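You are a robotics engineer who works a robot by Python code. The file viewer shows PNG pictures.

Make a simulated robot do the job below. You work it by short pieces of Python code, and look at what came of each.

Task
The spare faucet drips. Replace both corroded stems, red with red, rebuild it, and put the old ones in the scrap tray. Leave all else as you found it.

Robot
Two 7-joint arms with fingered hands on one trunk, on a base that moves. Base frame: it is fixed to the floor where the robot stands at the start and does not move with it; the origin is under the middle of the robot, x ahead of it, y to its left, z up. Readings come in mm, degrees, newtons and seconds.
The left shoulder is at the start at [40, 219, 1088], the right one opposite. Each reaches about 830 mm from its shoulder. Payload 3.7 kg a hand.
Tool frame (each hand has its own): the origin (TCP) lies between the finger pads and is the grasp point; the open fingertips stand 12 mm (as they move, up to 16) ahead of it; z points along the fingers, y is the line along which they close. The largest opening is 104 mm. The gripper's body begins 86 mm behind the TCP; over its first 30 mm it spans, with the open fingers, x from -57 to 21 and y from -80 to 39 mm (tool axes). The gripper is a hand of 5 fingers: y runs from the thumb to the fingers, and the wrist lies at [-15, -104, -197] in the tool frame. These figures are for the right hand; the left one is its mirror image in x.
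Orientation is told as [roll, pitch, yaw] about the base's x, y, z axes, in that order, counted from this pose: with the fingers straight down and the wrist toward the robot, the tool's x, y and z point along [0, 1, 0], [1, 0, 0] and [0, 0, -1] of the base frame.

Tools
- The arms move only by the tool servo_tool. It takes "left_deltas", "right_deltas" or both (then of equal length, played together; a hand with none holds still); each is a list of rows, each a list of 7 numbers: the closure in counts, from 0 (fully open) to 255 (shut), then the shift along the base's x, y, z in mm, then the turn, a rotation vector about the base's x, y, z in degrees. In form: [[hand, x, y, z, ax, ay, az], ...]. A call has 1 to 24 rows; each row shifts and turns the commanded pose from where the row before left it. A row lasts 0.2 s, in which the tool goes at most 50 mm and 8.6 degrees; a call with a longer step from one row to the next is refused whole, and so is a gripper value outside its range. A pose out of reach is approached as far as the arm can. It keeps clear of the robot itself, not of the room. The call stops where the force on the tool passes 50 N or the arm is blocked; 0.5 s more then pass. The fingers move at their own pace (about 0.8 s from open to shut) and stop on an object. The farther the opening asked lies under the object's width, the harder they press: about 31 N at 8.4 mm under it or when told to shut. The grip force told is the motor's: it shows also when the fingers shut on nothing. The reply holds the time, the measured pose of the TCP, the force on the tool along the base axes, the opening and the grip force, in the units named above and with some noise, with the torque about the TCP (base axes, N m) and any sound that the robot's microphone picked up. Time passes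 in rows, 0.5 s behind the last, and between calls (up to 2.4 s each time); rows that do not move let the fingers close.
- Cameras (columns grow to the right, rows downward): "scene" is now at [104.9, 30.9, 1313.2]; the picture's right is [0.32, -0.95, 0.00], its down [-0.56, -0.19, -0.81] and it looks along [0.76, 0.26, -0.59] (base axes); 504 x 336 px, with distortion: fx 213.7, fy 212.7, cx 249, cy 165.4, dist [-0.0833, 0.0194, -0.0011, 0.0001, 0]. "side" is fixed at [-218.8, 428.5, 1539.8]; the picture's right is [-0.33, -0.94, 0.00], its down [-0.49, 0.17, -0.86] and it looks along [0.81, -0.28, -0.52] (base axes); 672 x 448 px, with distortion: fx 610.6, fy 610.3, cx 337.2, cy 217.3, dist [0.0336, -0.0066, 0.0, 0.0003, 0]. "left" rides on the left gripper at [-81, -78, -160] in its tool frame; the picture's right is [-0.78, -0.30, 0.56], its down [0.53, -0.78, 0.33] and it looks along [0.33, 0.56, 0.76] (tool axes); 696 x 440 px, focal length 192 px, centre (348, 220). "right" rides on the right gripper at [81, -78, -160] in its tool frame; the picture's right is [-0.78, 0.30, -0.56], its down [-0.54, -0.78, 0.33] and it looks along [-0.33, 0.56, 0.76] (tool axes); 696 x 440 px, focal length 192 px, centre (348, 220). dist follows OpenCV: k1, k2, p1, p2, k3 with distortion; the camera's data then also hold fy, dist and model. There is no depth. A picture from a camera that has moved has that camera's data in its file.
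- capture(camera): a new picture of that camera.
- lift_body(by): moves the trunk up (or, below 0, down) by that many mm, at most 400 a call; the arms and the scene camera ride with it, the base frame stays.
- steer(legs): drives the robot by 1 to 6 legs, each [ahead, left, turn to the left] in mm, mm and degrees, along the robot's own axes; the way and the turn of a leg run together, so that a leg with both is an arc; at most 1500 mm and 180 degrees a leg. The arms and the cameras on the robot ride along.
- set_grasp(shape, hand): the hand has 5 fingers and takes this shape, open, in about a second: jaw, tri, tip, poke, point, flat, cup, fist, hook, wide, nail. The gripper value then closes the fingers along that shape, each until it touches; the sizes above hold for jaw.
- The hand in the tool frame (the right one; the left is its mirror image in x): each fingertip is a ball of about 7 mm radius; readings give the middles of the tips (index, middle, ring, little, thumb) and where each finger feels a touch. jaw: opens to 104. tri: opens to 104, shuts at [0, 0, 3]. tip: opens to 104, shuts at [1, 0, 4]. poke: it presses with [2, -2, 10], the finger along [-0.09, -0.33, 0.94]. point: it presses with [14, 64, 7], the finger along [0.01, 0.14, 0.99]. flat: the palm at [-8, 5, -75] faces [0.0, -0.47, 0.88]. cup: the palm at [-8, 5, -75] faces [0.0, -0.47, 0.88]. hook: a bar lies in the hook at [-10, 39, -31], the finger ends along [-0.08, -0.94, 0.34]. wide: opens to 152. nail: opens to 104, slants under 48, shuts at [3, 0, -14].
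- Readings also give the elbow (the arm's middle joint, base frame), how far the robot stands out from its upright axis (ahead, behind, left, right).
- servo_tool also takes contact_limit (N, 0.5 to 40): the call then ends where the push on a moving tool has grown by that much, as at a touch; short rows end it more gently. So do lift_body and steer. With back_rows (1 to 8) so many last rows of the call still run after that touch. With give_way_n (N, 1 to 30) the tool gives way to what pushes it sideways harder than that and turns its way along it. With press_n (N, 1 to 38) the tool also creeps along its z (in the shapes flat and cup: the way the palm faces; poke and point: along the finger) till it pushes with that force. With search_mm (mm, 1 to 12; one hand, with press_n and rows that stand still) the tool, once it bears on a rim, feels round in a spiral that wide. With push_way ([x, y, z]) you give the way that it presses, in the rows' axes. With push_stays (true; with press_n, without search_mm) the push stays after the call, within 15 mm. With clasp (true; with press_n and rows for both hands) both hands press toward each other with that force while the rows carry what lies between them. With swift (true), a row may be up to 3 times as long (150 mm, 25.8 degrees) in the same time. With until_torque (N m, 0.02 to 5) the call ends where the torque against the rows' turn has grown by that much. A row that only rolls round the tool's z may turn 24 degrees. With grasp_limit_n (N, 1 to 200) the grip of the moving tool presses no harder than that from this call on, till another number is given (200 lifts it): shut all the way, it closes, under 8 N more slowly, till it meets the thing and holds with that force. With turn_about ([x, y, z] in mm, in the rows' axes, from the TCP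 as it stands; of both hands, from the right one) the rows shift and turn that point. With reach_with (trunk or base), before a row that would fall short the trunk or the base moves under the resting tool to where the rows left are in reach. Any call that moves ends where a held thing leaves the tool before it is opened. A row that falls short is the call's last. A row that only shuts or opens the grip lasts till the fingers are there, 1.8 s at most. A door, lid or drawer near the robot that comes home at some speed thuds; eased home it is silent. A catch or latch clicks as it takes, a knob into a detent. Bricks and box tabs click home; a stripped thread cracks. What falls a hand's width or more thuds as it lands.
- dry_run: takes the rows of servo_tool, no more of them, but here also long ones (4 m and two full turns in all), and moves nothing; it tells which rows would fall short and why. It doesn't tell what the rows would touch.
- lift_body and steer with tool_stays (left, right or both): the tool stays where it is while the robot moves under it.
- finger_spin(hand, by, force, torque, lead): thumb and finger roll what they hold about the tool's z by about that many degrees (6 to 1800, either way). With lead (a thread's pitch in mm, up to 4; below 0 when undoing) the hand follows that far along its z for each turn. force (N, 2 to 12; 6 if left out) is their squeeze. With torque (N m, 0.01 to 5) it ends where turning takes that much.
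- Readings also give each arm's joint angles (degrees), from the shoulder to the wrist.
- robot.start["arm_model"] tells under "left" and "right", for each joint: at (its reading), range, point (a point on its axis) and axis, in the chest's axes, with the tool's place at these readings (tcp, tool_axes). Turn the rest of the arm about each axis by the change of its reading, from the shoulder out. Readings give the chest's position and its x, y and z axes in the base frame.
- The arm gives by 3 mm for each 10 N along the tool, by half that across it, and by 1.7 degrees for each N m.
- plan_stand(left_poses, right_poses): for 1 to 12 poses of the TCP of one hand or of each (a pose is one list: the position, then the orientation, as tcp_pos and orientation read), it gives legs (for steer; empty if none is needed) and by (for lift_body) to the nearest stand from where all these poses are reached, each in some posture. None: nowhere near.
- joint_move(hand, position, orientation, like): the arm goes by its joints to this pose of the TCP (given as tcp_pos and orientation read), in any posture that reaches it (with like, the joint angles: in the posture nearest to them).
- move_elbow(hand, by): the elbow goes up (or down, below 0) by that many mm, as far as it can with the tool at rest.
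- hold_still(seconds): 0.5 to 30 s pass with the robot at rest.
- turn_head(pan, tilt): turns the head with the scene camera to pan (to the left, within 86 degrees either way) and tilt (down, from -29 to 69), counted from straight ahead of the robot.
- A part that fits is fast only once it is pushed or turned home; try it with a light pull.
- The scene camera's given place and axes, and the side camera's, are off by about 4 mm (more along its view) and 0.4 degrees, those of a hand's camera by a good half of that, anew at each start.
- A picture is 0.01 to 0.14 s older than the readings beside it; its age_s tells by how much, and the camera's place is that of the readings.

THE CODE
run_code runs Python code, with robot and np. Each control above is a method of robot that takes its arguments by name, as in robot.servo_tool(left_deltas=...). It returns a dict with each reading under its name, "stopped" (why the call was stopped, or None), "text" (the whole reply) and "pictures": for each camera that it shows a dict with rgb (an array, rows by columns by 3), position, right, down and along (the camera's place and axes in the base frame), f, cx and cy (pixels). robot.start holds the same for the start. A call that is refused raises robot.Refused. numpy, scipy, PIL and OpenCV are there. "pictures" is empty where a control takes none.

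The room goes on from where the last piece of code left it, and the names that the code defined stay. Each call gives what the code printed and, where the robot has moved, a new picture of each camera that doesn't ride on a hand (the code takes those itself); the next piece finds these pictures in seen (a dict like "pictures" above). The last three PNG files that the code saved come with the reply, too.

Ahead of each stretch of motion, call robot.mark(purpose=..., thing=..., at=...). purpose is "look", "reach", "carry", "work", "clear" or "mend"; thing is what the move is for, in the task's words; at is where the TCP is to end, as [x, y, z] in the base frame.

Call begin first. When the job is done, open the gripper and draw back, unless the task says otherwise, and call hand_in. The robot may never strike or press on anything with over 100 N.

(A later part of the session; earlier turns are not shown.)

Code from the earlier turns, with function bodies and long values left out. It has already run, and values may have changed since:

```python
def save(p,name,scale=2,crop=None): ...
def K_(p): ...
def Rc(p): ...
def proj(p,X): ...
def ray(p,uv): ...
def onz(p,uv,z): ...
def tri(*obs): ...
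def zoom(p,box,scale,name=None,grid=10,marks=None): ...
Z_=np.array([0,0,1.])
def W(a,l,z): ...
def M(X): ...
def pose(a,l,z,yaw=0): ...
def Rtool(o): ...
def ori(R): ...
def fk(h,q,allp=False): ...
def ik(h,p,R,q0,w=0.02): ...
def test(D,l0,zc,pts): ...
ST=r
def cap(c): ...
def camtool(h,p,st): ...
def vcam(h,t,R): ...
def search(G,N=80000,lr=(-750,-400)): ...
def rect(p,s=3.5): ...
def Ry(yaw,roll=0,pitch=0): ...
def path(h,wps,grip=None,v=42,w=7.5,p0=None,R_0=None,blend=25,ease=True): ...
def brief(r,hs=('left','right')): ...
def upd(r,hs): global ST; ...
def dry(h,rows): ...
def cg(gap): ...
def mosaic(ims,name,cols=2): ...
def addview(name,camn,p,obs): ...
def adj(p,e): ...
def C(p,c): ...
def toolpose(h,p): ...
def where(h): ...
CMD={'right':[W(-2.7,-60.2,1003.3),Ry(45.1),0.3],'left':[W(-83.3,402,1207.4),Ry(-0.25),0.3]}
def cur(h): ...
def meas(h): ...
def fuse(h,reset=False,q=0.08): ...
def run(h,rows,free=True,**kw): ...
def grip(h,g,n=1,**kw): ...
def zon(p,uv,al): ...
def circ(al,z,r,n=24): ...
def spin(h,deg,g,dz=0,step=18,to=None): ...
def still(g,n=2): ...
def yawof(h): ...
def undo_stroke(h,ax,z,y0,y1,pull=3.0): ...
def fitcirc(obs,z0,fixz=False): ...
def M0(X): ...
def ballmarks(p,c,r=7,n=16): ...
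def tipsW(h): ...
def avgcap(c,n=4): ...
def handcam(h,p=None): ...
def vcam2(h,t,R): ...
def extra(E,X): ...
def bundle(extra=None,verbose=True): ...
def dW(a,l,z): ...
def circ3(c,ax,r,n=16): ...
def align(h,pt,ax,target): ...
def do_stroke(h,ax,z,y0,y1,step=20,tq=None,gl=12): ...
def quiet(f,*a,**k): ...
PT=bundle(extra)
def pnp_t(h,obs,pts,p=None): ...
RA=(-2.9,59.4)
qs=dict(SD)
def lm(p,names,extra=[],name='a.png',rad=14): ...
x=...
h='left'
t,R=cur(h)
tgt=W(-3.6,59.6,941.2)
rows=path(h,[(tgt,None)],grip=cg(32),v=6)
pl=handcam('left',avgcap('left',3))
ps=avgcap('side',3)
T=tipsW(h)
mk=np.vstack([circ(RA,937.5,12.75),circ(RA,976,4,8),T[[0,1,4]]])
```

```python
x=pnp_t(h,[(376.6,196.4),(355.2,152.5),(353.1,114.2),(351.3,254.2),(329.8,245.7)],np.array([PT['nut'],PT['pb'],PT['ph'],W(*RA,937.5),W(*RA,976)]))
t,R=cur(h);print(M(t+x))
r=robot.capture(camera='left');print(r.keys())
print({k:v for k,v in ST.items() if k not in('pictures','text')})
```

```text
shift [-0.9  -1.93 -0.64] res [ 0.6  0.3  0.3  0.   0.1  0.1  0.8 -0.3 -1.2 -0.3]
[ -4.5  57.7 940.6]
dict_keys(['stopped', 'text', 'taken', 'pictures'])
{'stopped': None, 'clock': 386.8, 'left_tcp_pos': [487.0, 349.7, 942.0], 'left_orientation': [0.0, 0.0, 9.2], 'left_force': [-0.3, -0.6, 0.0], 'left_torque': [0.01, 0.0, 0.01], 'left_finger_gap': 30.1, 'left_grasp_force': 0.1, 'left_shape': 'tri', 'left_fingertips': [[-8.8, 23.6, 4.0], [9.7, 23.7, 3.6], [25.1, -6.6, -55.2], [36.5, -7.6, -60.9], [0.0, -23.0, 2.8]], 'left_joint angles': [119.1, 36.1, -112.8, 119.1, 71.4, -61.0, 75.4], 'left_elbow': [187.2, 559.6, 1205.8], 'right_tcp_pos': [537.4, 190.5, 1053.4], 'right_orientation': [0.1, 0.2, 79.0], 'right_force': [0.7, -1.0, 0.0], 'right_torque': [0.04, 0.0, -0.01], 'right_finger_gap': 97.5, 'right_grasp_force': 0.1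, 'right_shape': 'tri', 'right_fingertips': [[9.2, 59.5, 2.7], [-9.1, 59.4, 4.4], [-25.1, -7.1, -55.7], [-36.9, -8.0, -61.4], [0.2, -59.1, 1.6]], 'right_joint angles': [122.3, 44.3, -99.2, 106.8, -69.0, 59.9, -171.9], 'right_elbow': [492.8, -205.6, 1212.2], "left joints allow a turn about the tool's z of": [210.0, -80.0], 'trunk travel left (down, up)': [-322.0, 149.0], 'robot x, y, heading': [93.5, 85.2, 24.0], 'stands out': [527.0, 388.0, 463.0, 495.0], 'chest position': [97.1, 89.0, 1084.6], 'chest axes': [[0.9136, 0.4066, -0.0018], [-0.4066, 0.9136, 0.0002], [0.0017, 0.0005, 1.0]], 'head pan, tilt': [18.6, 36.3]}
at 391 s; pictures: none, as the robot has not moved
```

```python
h='left';t,R=cur(h);CMD[h][0]=W(-4.8,57.8,940.9)
rows=[[cg(32),*dW(0.8,1.5,0.1),0,0,0],[cg(32),0,0,0,0,0,0],[255,0,0,0,0,0,0],[255,0,0,0,0,0,0]]
r=run(h,rows,free=False,grasp_limit_n=5)
pl=handcam('left',avgcap('left',3));ps=avgcap('side',3);qs['rgb']=ps['rgb']
T=tipsW(h);print([M(x) for x in T[[0,1,4]]],ST['left_fingertips'])
mk=np.vstack([circ(RA,937.5,12.75),circ(RA,976,4,8),T[[0,1,4]]])
mosaic([zoom(qs,(190,285,270,365),9,marks=mk),zoom(pl,(320,210,400,295),9,marks=mk)],'a.png')
```

```text
left M [ -4.6  57.8 942.6] ori [ 0.  -0.1] yawrel -15.0 F [2.1, -0.5, 0.2] T [0.0, -0.02, -0.02] gap 17.1 gf 5.0 q [120.0, 36.0, -114.0, 119.0, 72.0, -60.0, 75.0]
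  t 394.9 stopped None ['left_mean force: [0.77, -0.13, 0.5]', 'left_touch: [[-7.3, 11.0, 6.0], [4.8, 12.8, 5.0], -, -, [0.2, -10.5, 3.2]]', 'right_mean force: [0.04, -0.14, 0.04]', "left joints allow a turn about the tool's z of: [210.0, -90.0]"]
  cmd [ -4.   59.3 941. ] meas [ -4.4  59.  942.4]
[array([  7.8,  46.4, 937.1]), array([ 14.1,  62.6, 937.1]), array([-20.2,  63.9, 938.4])] [[-9.4, 14.7, 3.9], [7.9, 16.6, 3.9], [24.9, -7.2, -57.3], [35.7, -8.7, -64.7], [0.3, -16.8, 2.6]]
at 397 s; pictures: scene, side, a.png
```

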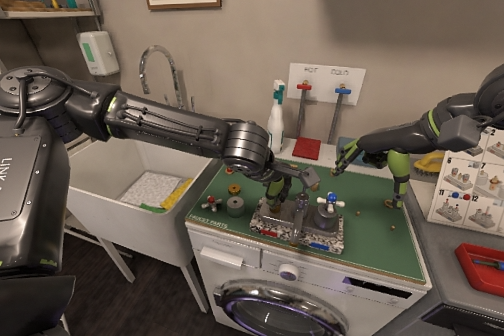

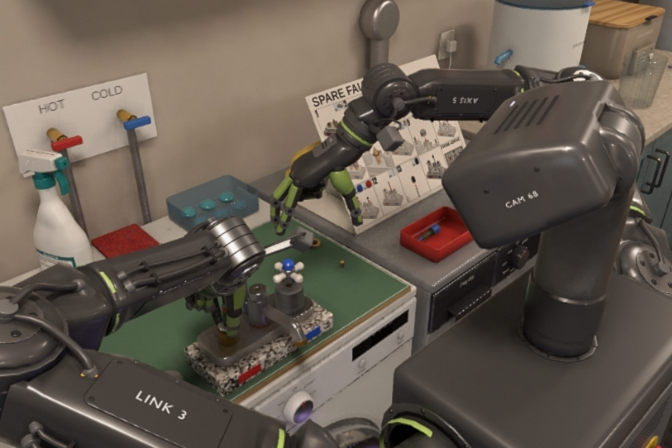

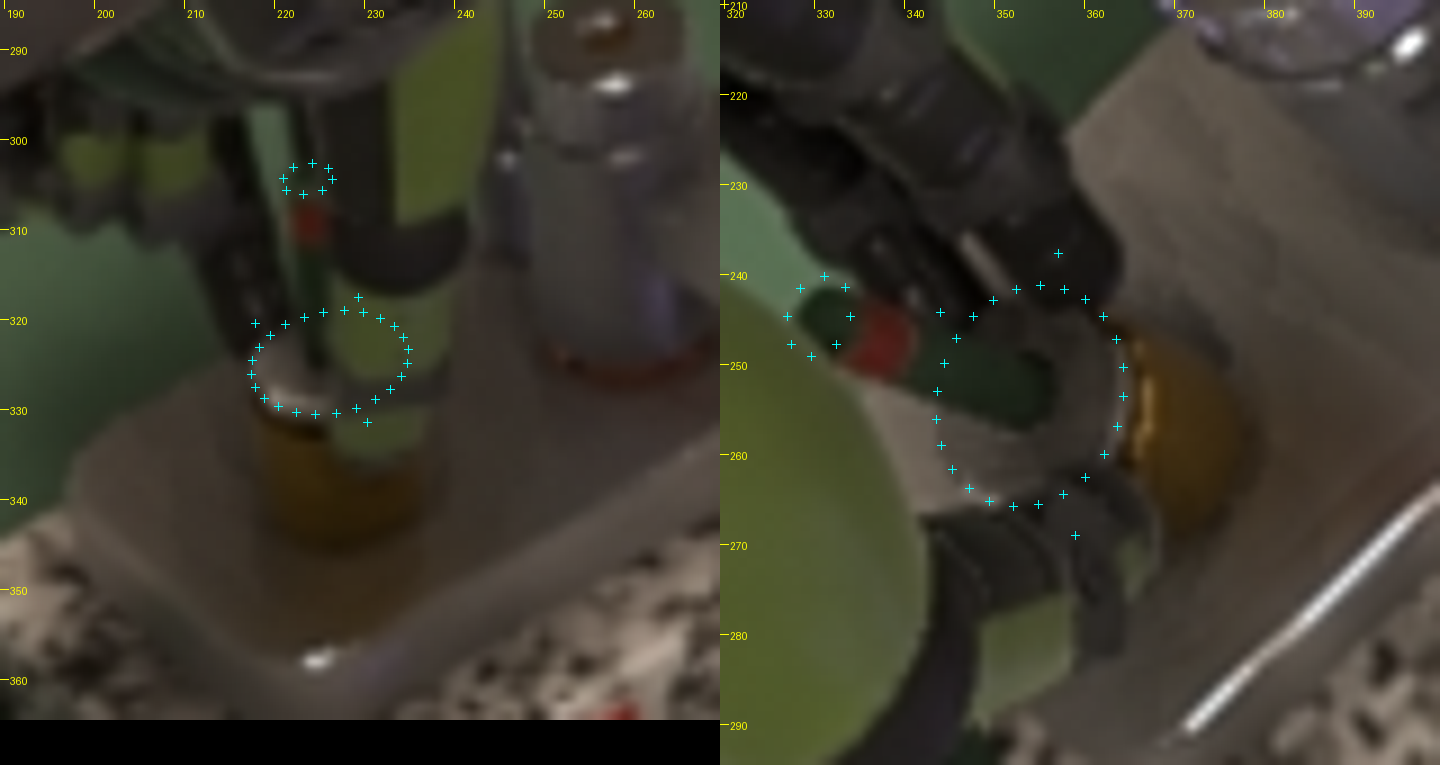

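```python
h='left';t,R=cur(h)
robot.mark(purpose='carry',thing='white washer, onto the new red stem',at=W(157.2,250.1,889).round(0).tolist())
rows=[[255,0,0,2.5,0,0,0]]*2+[[255,0,0,4.5,0,0,0]]*9+[[255,0,0,4,0,0,0]]
r=run(h,rows,free=False,contact_limit=3)
pl=handcam('left',avgcap('left',3));ps=avgcap('side',3);qs['rgb']=ps['rgb']
T=tipsW(h);print([M(x) for x in T[[0,1,4]]],ST['left_fingertips'])
mk=np.vstack([circ(RA,976,4,8)])
mosaic([zoom(qs,(190,270,270,350),9,marks=mk),zoom(pl,(320,210,400,295),9,marks=mk)],'a.png')
```

```text
left M [ -5.3  59.7 992.2] ori [0. 0.] yawrel -15.0 F [-0.6, 0.0, 0.3] T [0.01, 0.03, -0.01] gap 17.6 gf 4.4 q [124.0, 37.0, -110.0, 116.0, 81.0, -64.0, 69.0]
  t 400.9 stopped None ['left_touch: [[-6.1, 10.1, 4.6], [6.8, 11.6, 4.3], -, -, [-1.1, -11.3, 4.0]]', "left joints allow a turn about the tool's z of: [200.0, -150.0]"]
  cmd [ -4.   59.3 990.5] meas [ -4.9  59.8 992.2]
[array([  6.4,  47.4, 986.7]), array([ 14.1,  64.1, 987. ]), array([-21.7,  63.3, 987.2])] [[-8.8, 13.1, 3.8], [9.3, 16.2, 3.5], [24.6, -4.6, -61.5], [36.1, -6.2, -68.9], [-0.7, -18.1, 3.3]]
at 403 s; pictures: scene, side, a.png
```

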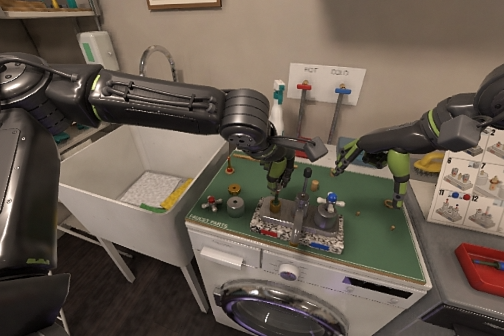

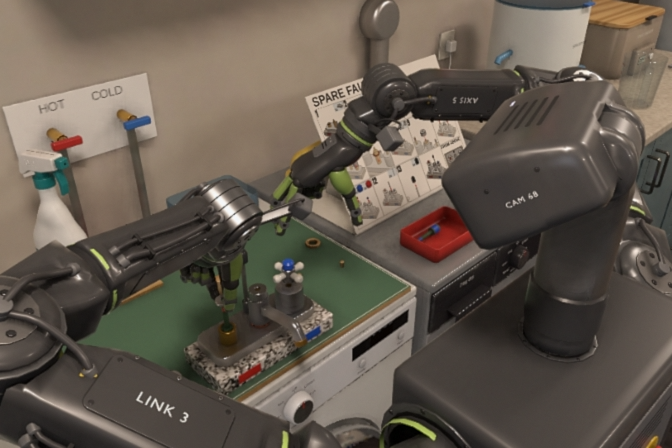

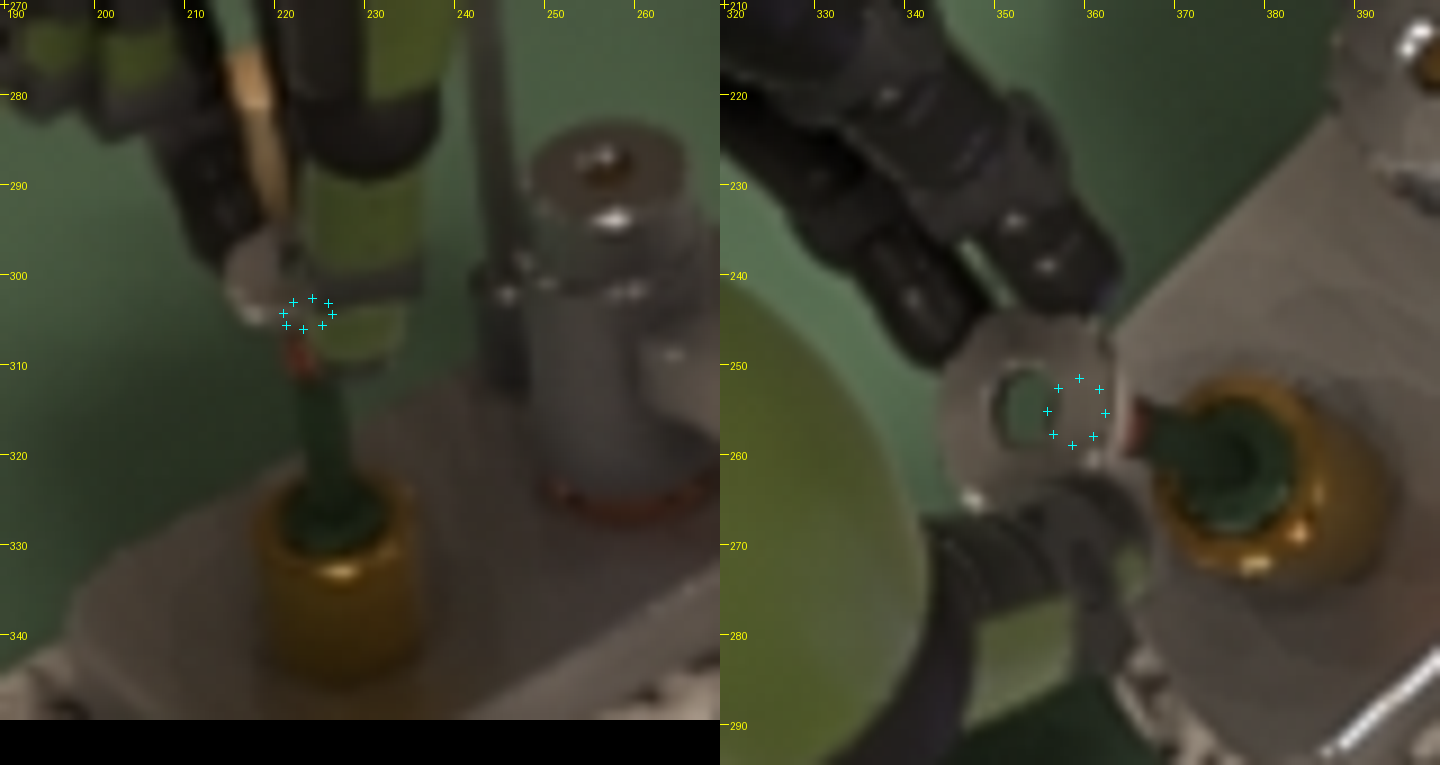

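```python
h='left';fuse(h,True);t,R=cur(h)
hov=W(157.2,250.1,938)
rows=path(h,[(W(20,100,998),None),(W(140,232,968),None),(hov+[0,0,10],None),(hov,None)],v=34)
dry(h,rows)
r=run(h,rows+still(255,2))
pl=handcam('left',avgcap('left',3));ps=avgcap('side',3);qs['rgb']=ps['rgb'];pc=avgcap('scene',3);qc=C(pc,'scene')
NS=(157.2,250.1)
mk=np.vstack([circ(NS,922,4,8),circ(NS,881,9,12)])
u,v=proj(qc,W(*NS,922))[0].astype(int)
mosaic([zoom(qs,(10,310,90,390),9,marks=mk),zoom(pl,(320,210,400,295),9,marks=mk),zoom(qc,(u-25,v-25,u+25,v+25),14,marks=mk)],'a.png')
```

```text
est [ -4.9  59.8 992.2] [ 0.08 -0.06] -14.99 innov [-1.   0.5  1.7] [ 0.1 -0.1 -0. ]
every row is in reach
left fingertips at the last pose, as now bent (base frame): [[572.0, 584.0, 933.0], [573.0, 601.0, 933.0], [547.0, 615.0, 999.0], [545.0, 626.0, 1005.0], [540.0, 588.0, 935.0]]
left M [157.1 250.1 936.9] ori [0. 0.] yawrel -15.0 F [0.0, -0.7, 0.0] T [0.02, -0.02, 0.04] gap 17.6 gf 3.4 q [110.0, 46.0, -112.0, 78.0, 93.0, -50.0, 19.0]
  t 409.3 stopped None ['left_mean force: [-0.17, -0.12, -0.13]', 'left_touch: [[-6.0, 9.5, 4.5], [6.5, 11.6, 4.0], -, -, [-1.3, -10.8, 2.9]]', 'right_mean force: [-0.08, 0.09, -0.04]', "left joints allow a turn about the tool's z of: [60.0, -120.0]"]
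  est [157.2 250.2 937.2] [ 0.09 -0.07] -15.01 innov [-0.1  0.2 -1.5] [ 0. -0. -0.]
at 413 s; pictures: scene, side, a.png
```

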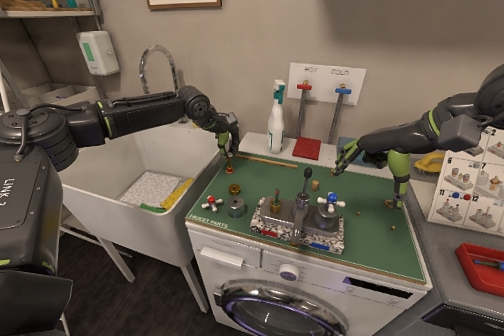

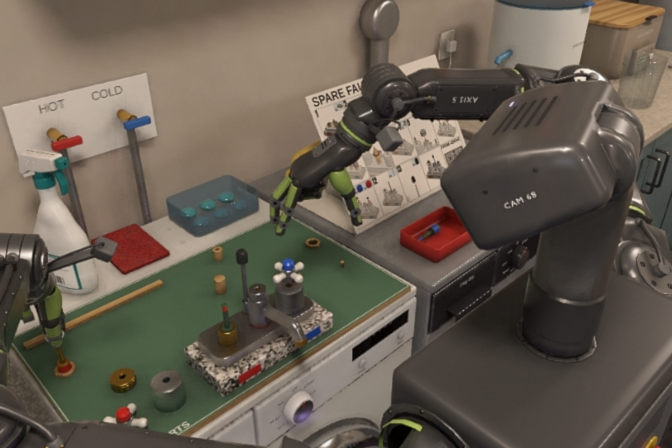

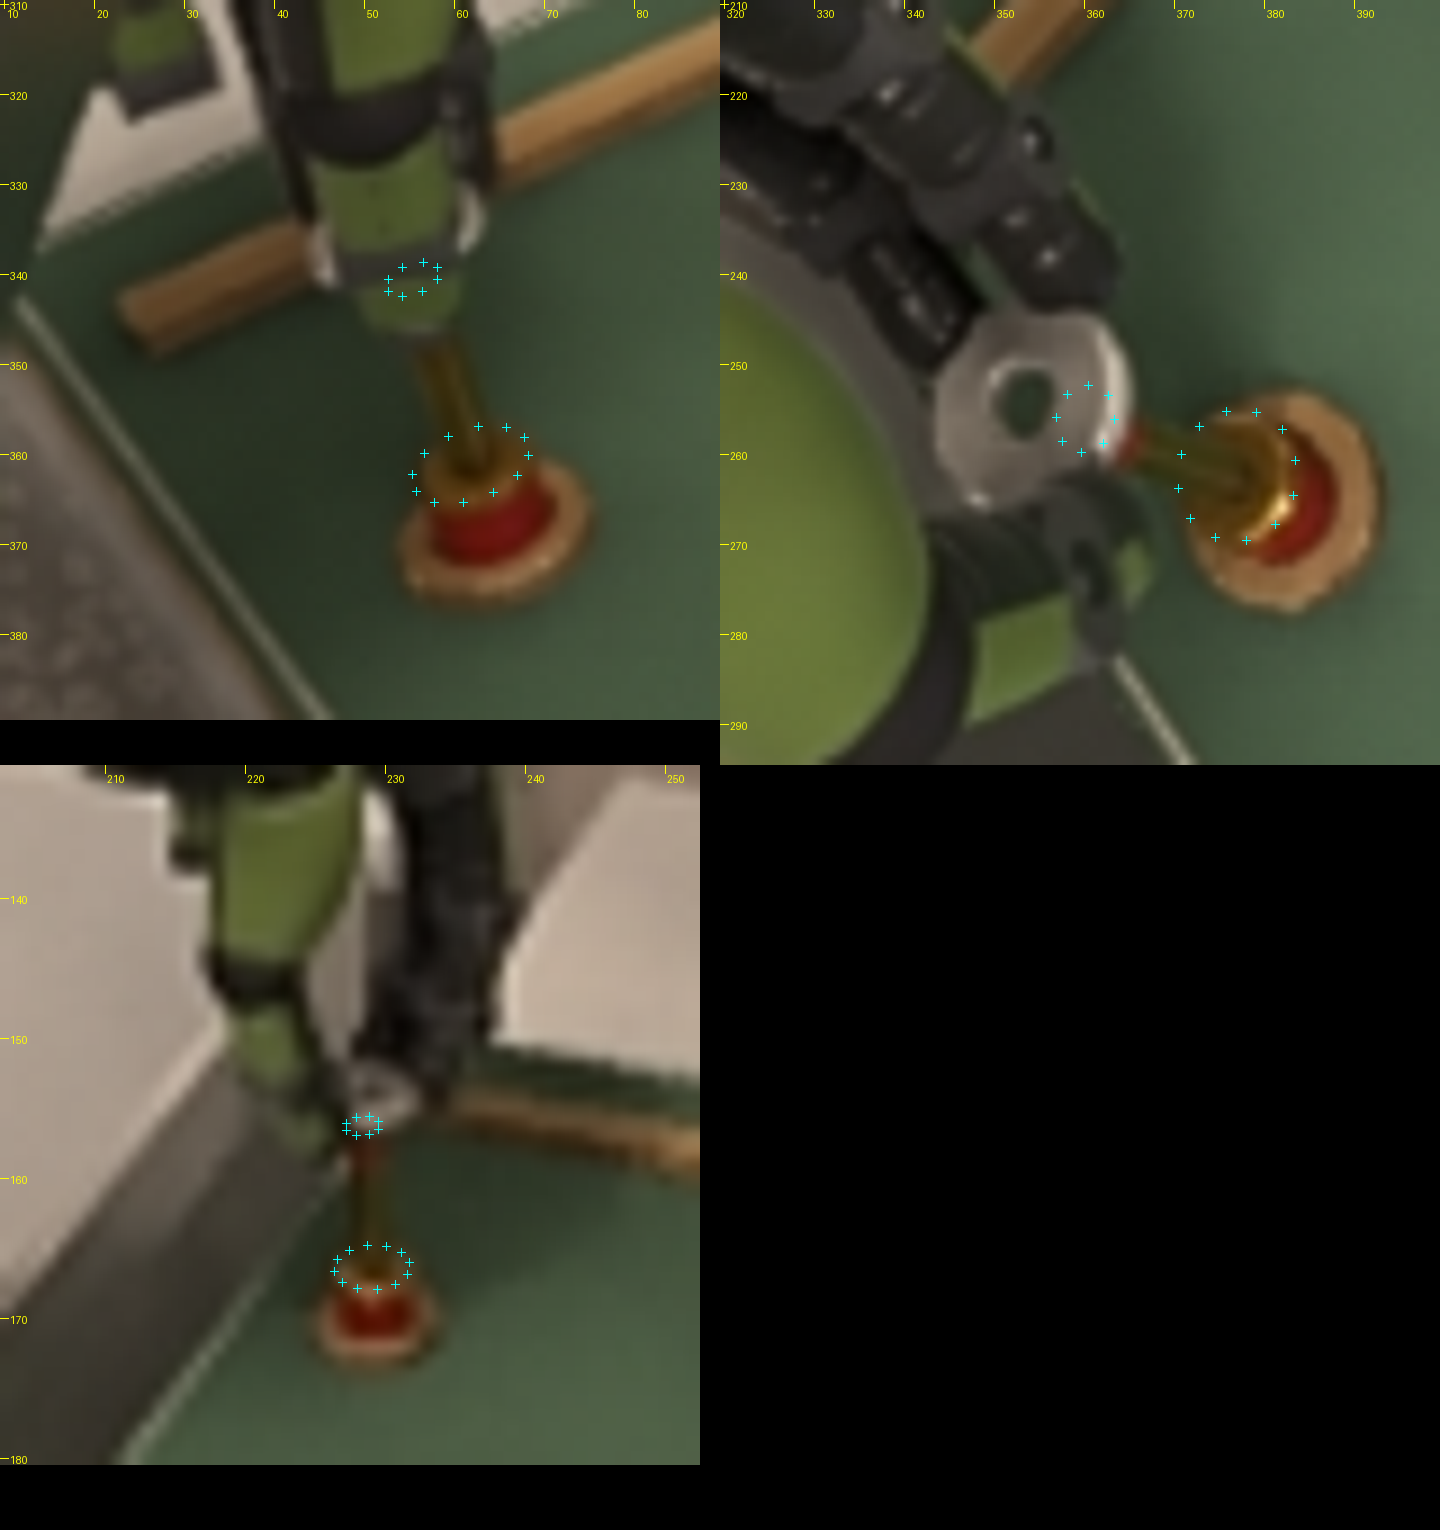

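```python
X,res=tri((qs,(53.5,336.3)),(pl,(353.2,254.2)),(qc,(228.9,154.0)));print(M(X),res)
X,res=tri((qs,(53.5,336.3)),(pl,(353.2,254.2)));print(M(X),res)
print(M(onz(pl,(353.2,254.2),934.0)),M(onz(pl,(353.2,254.2),933.0)))
Y,res=tri((qs,(61.4,361.3)),(pl,(377.0,262.3)),(qc,(229.1,166.3)));print(M(Y),res)
Y,res=tri((qs,(64.4,368.5)),(pl,(382,265)),(qc,(229.2,170)));print(M(Y),res)
t,R=cur(h)
mk=np.vstack([circ3(X,Z_,12.75,20),circ3(X,Z_,5,10)])
mosaic([zoom(qs,(30,320,80,370),14,marks=mk),zoom(pl,(335,235,385,285),14,marks=mk)],'a.png')
```

```text
[160.2 250.8 929.1] [[-0.6, -0.2], [1.5, -1.1], [-0.4, -0.0]]
[158.6 251.4 930.7] [[-0.8, -0.3], [1.1, 0.1]]
[157.7 251.2 934. ] [158.3 251.5 933. ]
[157.5 250.4 880.8] [[0.2, -0.1], [-0.3, -0.1], [-0.0, 0.1]]
[156.  250.2 866.6] [[-0.1, 0.1], [0.3, -0.2], [-0.1, -0.1]]
at 413 s; pictures: a.png
```

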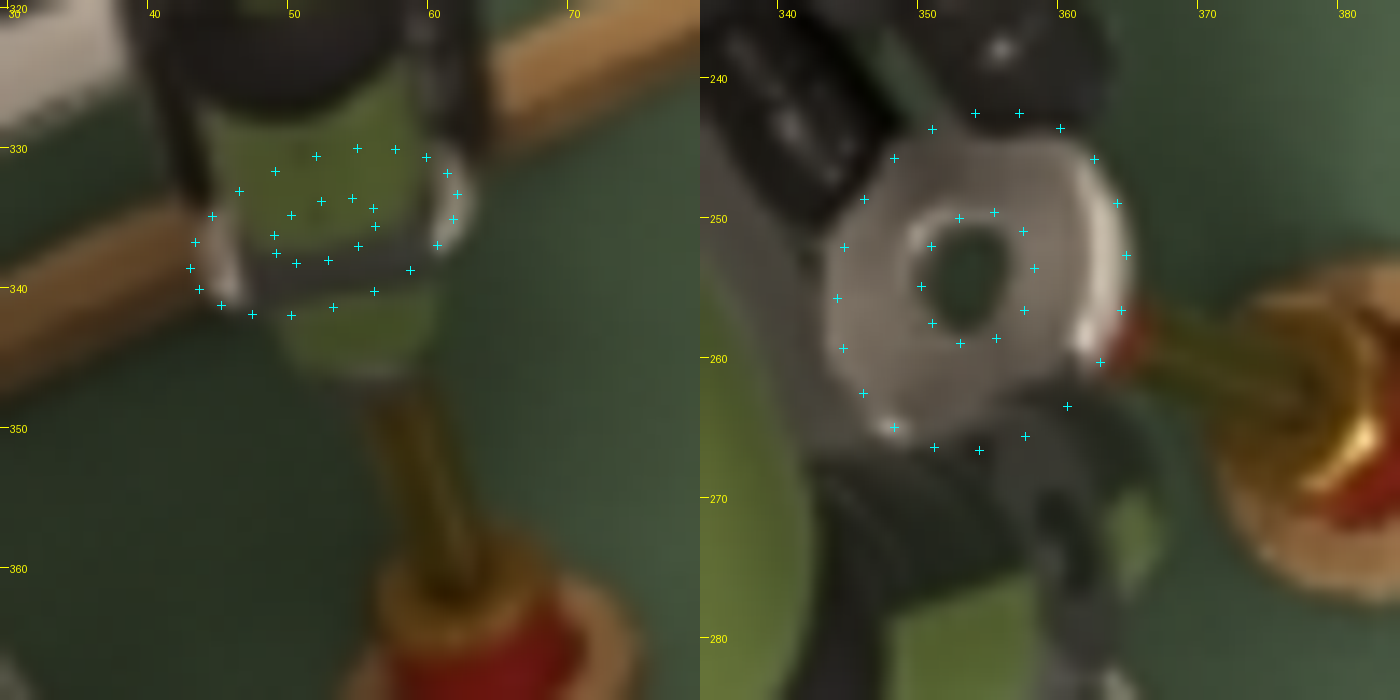

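```python
h='left'
d=np.array(dW(-0.5,-0.6,-8.0))
rows=[[255,*(d*w).tolist(),0,0,0] for w in (0.45,0.35,0.2)]
r=run(h,rows,free=False,contact_limit=1.5,grasp_limit_n=6)
pl=handcam('left',cap('left'));ps=cap('side');qs['rgb']=ps['rgb']
mk=np.vstack([circ(NS,922,4,8),circ(NS,881,9,12)])
mosaic([zoom(qs,(30,325,80,375),14,marks=mk),zoom(pl,(335,235,385,285),14,marks=mk)],'a.png')
```

```text
left M [155.6 248.7 929.3] ori [0. 0.] yawrel -15.0 F [-1.0, -0.1, -0.1] T [-0.01, 0.06, -0.01] gap 17.6 gf 4.1 q [109.0, 46.0, -112.0, 79.0, 93.0, -49.0, 19.0]
  t 415.7 stopped None ['left_touch: [[-6.3, 10.4, 3.5], [5.1, 13.4, 4.7], -, -, [0.5, -10.8, 2.8]]', "left joints allow a turn about the tool's z of: [60.0, -120.0]"]
  cmd [156.7 249.6 929.2] meas [156.2 249.5 929.1]
at 417 s; pictures: scene, side, a.png
```

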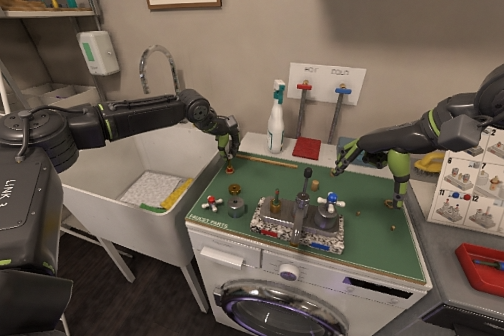

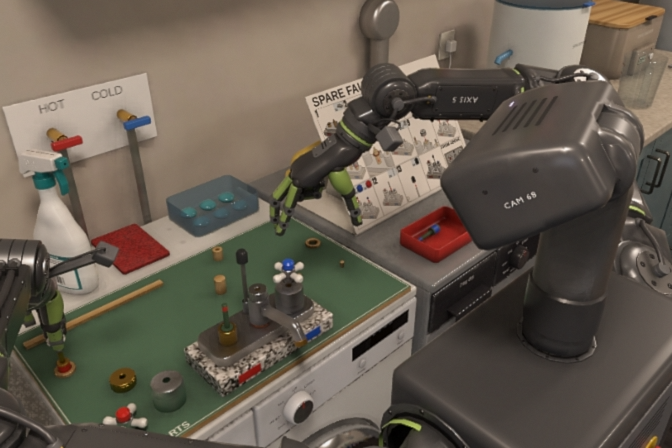

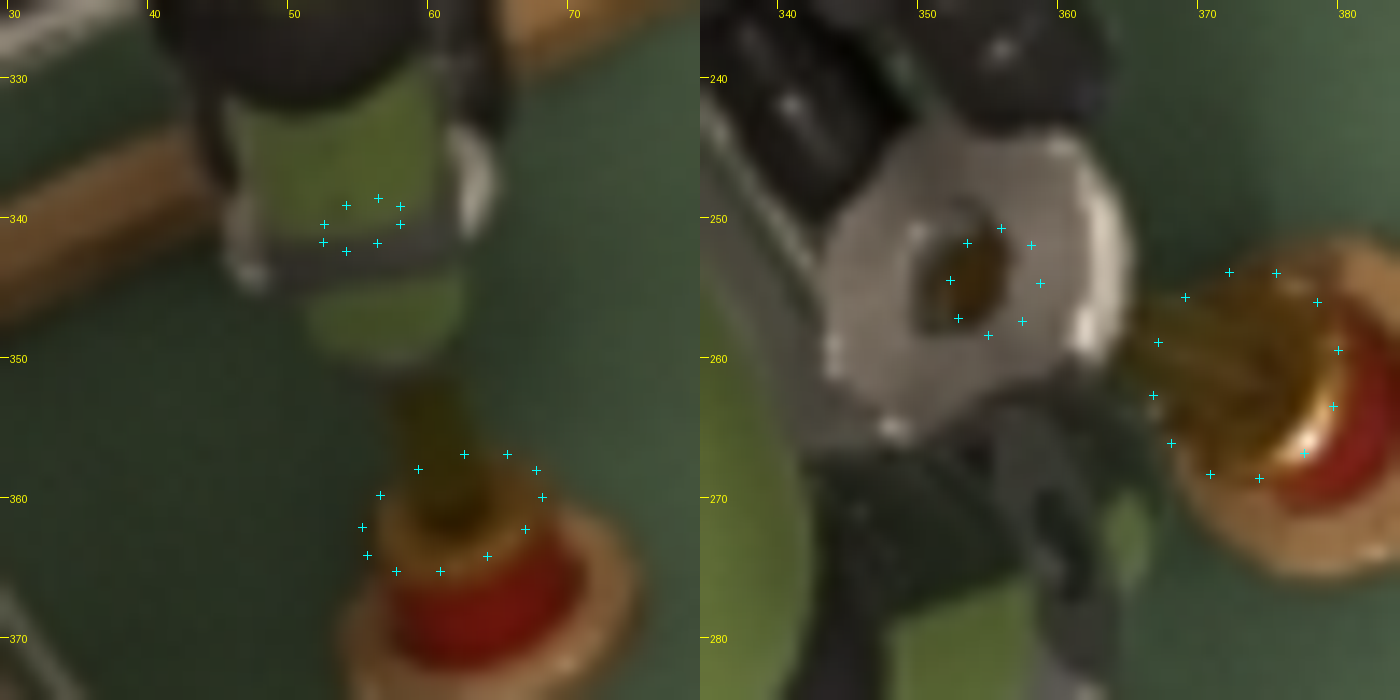

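```python
h='left'
rows=[[255,*dW(0.05,0.05,-1.5),0,0,0]]*6+[[255,0,0,-4,0,0,0]]*7+[[255,0,0,-2.5,0,0,0],[255,0,0,-1.5,0,0,0]]
r=run(h,rows,free=False,contact_limit=2)
pl=handcam('left',cap('left'));ps=cap('side');qs['rgb']=ps['rgb']
mk=np.vstack([circ(NS,922,4,8),circ(NS,881,9,12)])
mosaic([zoom(qs,(30,325,90,385),12,marks=mk),zoom(pl,(320,225,380,285),12,marks=mk)],'a.png')
```

```text
left M [156.8 248.7 888.3] ori [0. 0.] yawrel -15.0 F [0.5, -0.2, 0.5] T [-0.01, 0.03, 0.0] gap 17.4 gf 4.4 q [104.0, 47.0, -113.0, 79.0, 89.0, -44.0, 21.0]
  t 422.1 stopped None ['left_touch: [[-5.6, 11.1, 3.5], [5.8, 12.5, 3.7], -, -, [-0.2, -9.3, 2.9]]', "left joints allow a turn about the tool's z of: [70.0, -120.0]"]
  cmd [157.  249.9 888.2] meas [156.9 249.8 887.9]
at 423 s; pictures: scene, side, a.png
```

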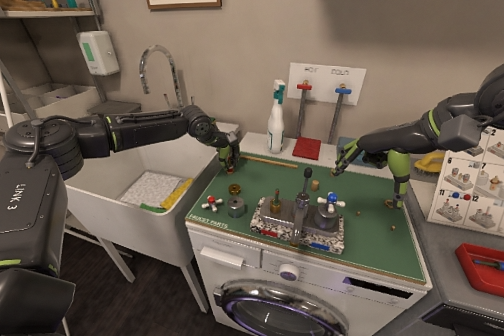

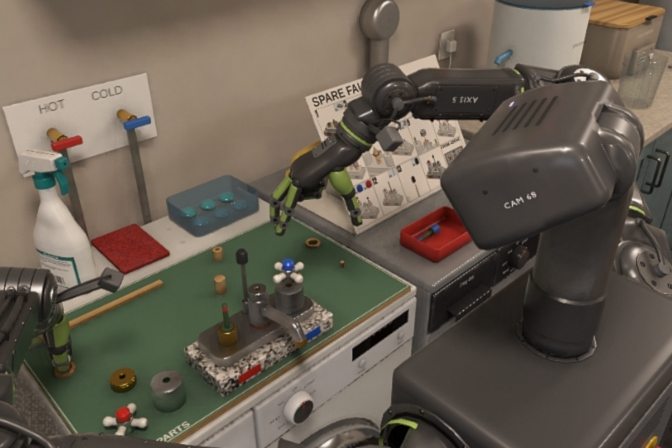

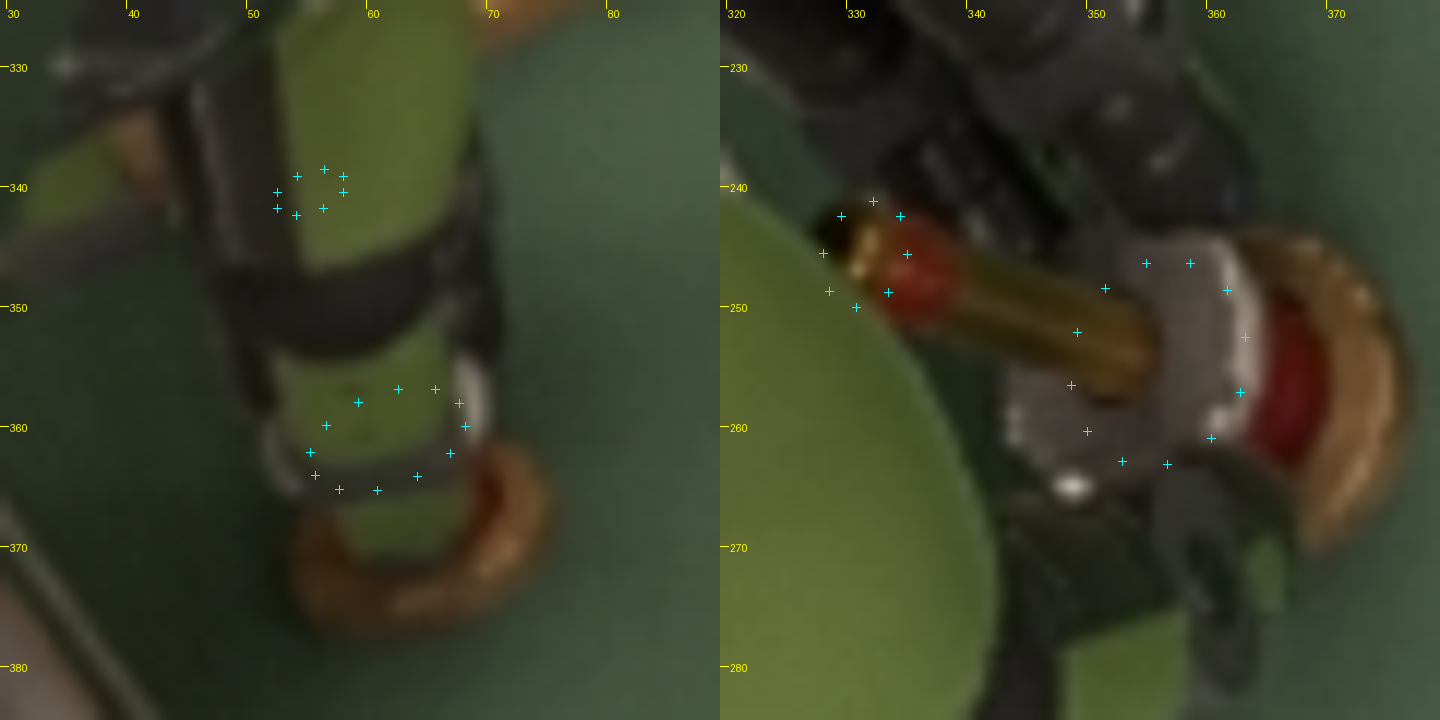

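```python
h='left';fuse(h);t,R=cur(h)
g0=W(154.7,251.0,912.5)
robot.mark(purpose='reach',thing='new red stem',at=g0.round(0).tolist())
rows=[[cg(27),0,0,-0.8,0,0,0],[cg(33),0,0,0,0,0,0]]+path(h,[(t+[0,0,8],None),(g0,None)],grip=cg(31),v=9,p0=t+[0,0,-.8],R_0=R)
r=run(h,rows)
h='right';t,R=cur(h)
Y=58;ty=np.array([np.cos(np.radians(Y)),np.sin(np.radians(Y))])
al=np.array(RA)+[0.4,0.5]-2.7*ty
tgt=W(*al,968)
robot.mark(purpose='reach',thing='corroded red stem',at=tgt.round(0).tolist())
rows=path(h,[(W(-10,30,1052),Ry(Y)),(W(*al,1030),None),(W(*al,990),None)],grip=cg(30),v=32)
dry(h,rows+[[cg(30),0,0,-22,0,0,0]])
```

```text
est [156.9 249.9 888.1] [ 0.08 -0.04] -15.0 innov [-0.1 -0.1 -0.2] [-0.   0.1  0. ]
left M [154.6 250.2 913.4] ori [0. 0.] yawrel -15.0 F [-0.8, -0.6, -0.5] T [0.01, -0.02, 0.02] gap 32.5 gf 0.0 q [108.0, 47.0, -114.0, 80.0, 92.0, -47.0, 20.0]
  t 428.1 stopped None ["left joints allow a turn about the tool's z of: [70.0, -120.0]"]
  est [154.8 251.2 912.8] [ 0.08 -0.04] -14.99 innov [0.2 0.5 0.9] [-0.  0.  0.]
every row is in reach
right fingertips at the last pose, as now bent (base frame): [[487.0, 409.0, 965.0], [505.0, 407.0, 964.0], [511.0, 339.0, 1024.0], [523.0, 337.0, 1030.0], [480.0, 291.0, 967.0]]
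at 429 s; pictures: scene, side
```

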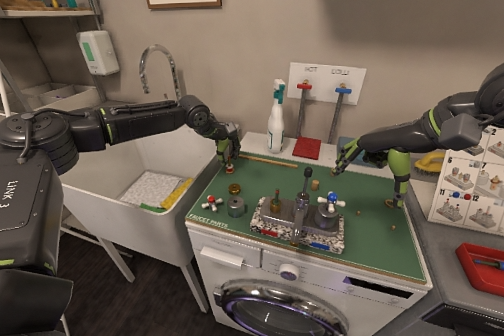

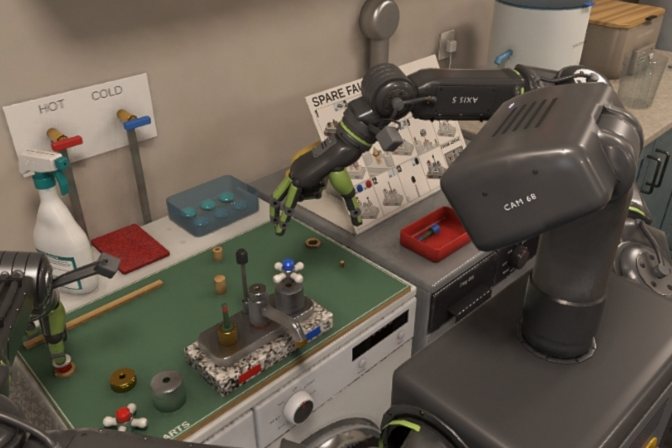

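```python
h='right'
r=run(h,rows+still(cg(30),1))
pr=handcam('right',avgcap('right',2));ps=avgcap('side',2);qs['rgb']=ps['rgb']
T=tipsW(h);print([M(x) for x in T])
mk=np.vstack([circ(RA,976,4,8),circ(RA,934.7,13.2,12),T[[0,1,4]]])
mosaic([zoom(qs,(185,240,285,350),7,marks=mk),zoom(pr,(295,215,385,300),8,marks=mk)],'a.png')
save(pr,'b.png',1.6)
```

```text
right M [ -3.6  58.6 990.2] ori [-0.2  0.1] yawrel 57.7 F [0.0, -0.9, -0.8] T [0.0, 0.02, -0.01] gap 27.5 gf 0.0 q [116.0, 17.0, -104.0, 95.0, -78.0, 47.0, -159.0]
  t 433.1 stopped None ["right joints allow a turn about the tool's z of: [100.0, 0.0]"]
  est [ -3.7  58.  990. ] [-0.12  0.03] 57.9 innov [ 0.6  0.9 -0.1] [-0.1 -0.3 -0.3]
[array([2.00e-01, 8.24e+01, 9.86e+02]), array([ 15.8,  71.5, 985.1]), array([  13.2,   38.8, 1045. ]), array([  21.7,   32.6, 1052. ]), array([-15.6,  38.3, 986.7])]
at 433 s; pictures: scene, side, a.png, b.png
```

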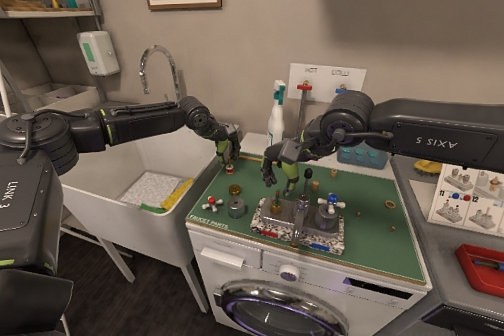

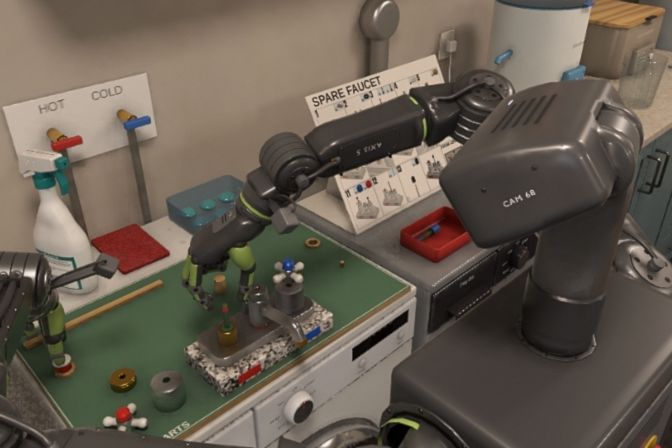

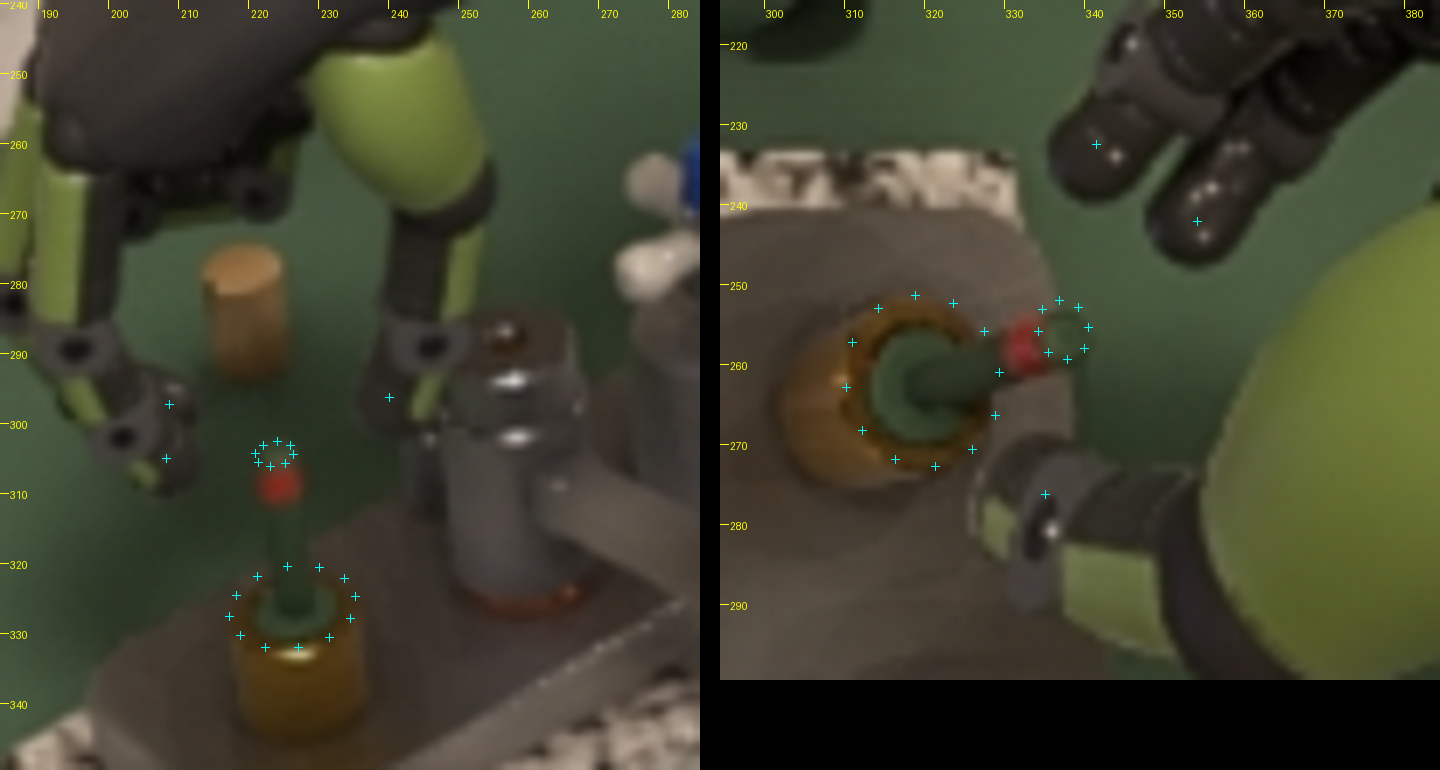

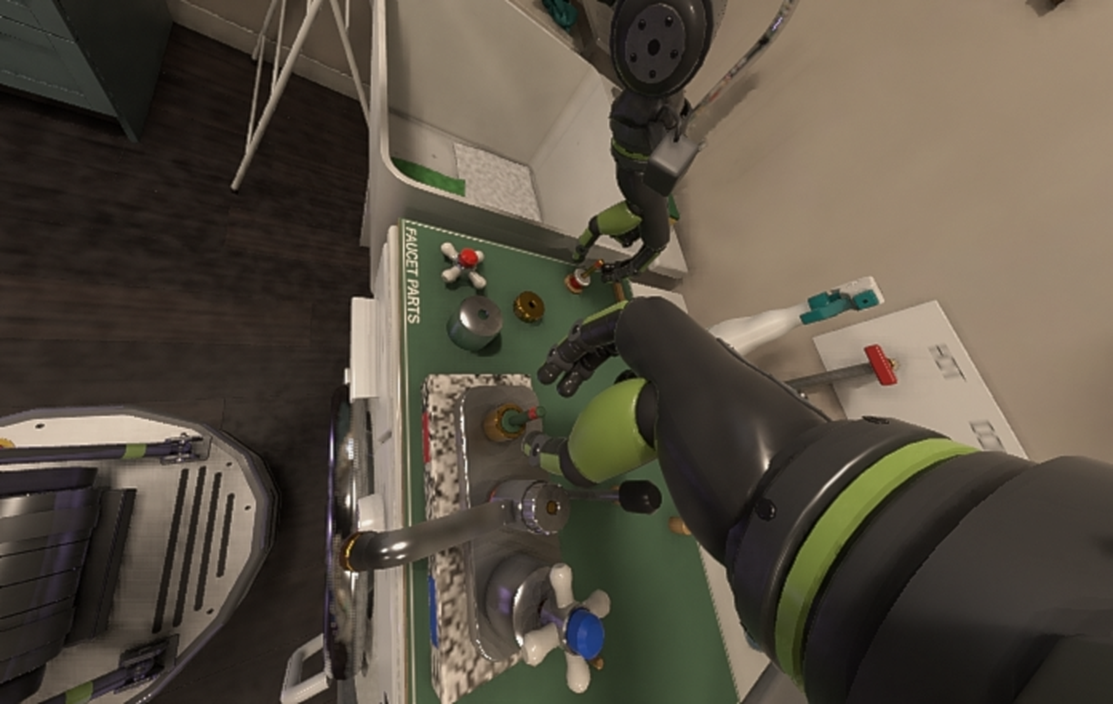

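```python
h='right'
r=run(h,path(h,[(W(-4.3,57.3,968.5),None)],grip=cg(24),v=8),free=False,contact_limit=3)
if not r['stopped']:
    r=grip(h,255,2,grasp_limit_n=8)
    t,R=cur(h)
    robot.mark(purpose='work',thing='corroded red stem',at=(t+[0,0,35]).round(0).tolist())
    r=run(h,[[255,0,0,z,0,0,0] for z in (2,4,6,8,8,8)],free=False,contact_limit=5)
pr=handcam('right',avgcap('right',2));ps=avgcap('side',2);qs['rgb']=ps['rgb']
mk=np.vstack([circ(RA,934.7,13.2,12)])
mosaic([zoom(qs,(185,240,285,350),7,marks=mk),zoom(pr,(295,215,385,300),8,marks=mk)],'a.png')
```

```text
right M [ -5.2  56.6 967.9] ori [-0.2  0.1] yawrel 57.7 F [-0.2, -0.1, -0.3] T [-0.03, 0.01, 0.02] gap 23.0 gf 0.0 q [115.0, 17.0, -106.0, 96.0, -81.0, 45.0, -157.0]
  t 434.4 stopped None ["right joints allow a turn about the tool's z of: [110.0, -10.0]"]
  cmd [ -4.3  57.3 968.5] meas [ -4.5  56.2 967.6]
right M [ -5.7  56.7 968.7] ori [-0.4  0.1] yawrel 57.7 F [0.8, -0.9, 1.1] T [0.03, -0.07, 0.01] gap 0.1 gf 6.3 q [115.0, 17.0, -106.0, 97.0, -81.0, 45.0, -157.0]
  t 436.7 stopped None ['left_mean force: [-0.01, 0.05, 0.04]', 'right_mean force: [0.24, -0.12, -0.04]', 'right_touch: [[3.2, 0.3, -3.7], [-4.1, 4.8, 4.0], -, -, [-0.5, -0.8, 2.4]]', "right joints allow a turn about the tool's z of: [110.0, -10.0]"]
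  cmd [ -4.3  57.3 968.5] meas [ -4.8  56.5 968.3]
right M [  -5.8   55.7 1005.3] ori [-0.2  0.1] yawrel 57.7 F [0.0, 0.5, 0.5] T [0.03, 0.0, 0.04] gap 0.1 gf 8.3 q [117.0, 17.0, -102.0, 95.0, -77.0, 49.0, -160.0]
  t 438.8 stopped None ["right joints allow a turn about the tool's z of: [100.0, 0.0]"]
  cmd [  -4.3   57.3 1004.5] meas [  -5.5   55.7 1004.7]
at 439 s; pictures: scene, side, a.png
```

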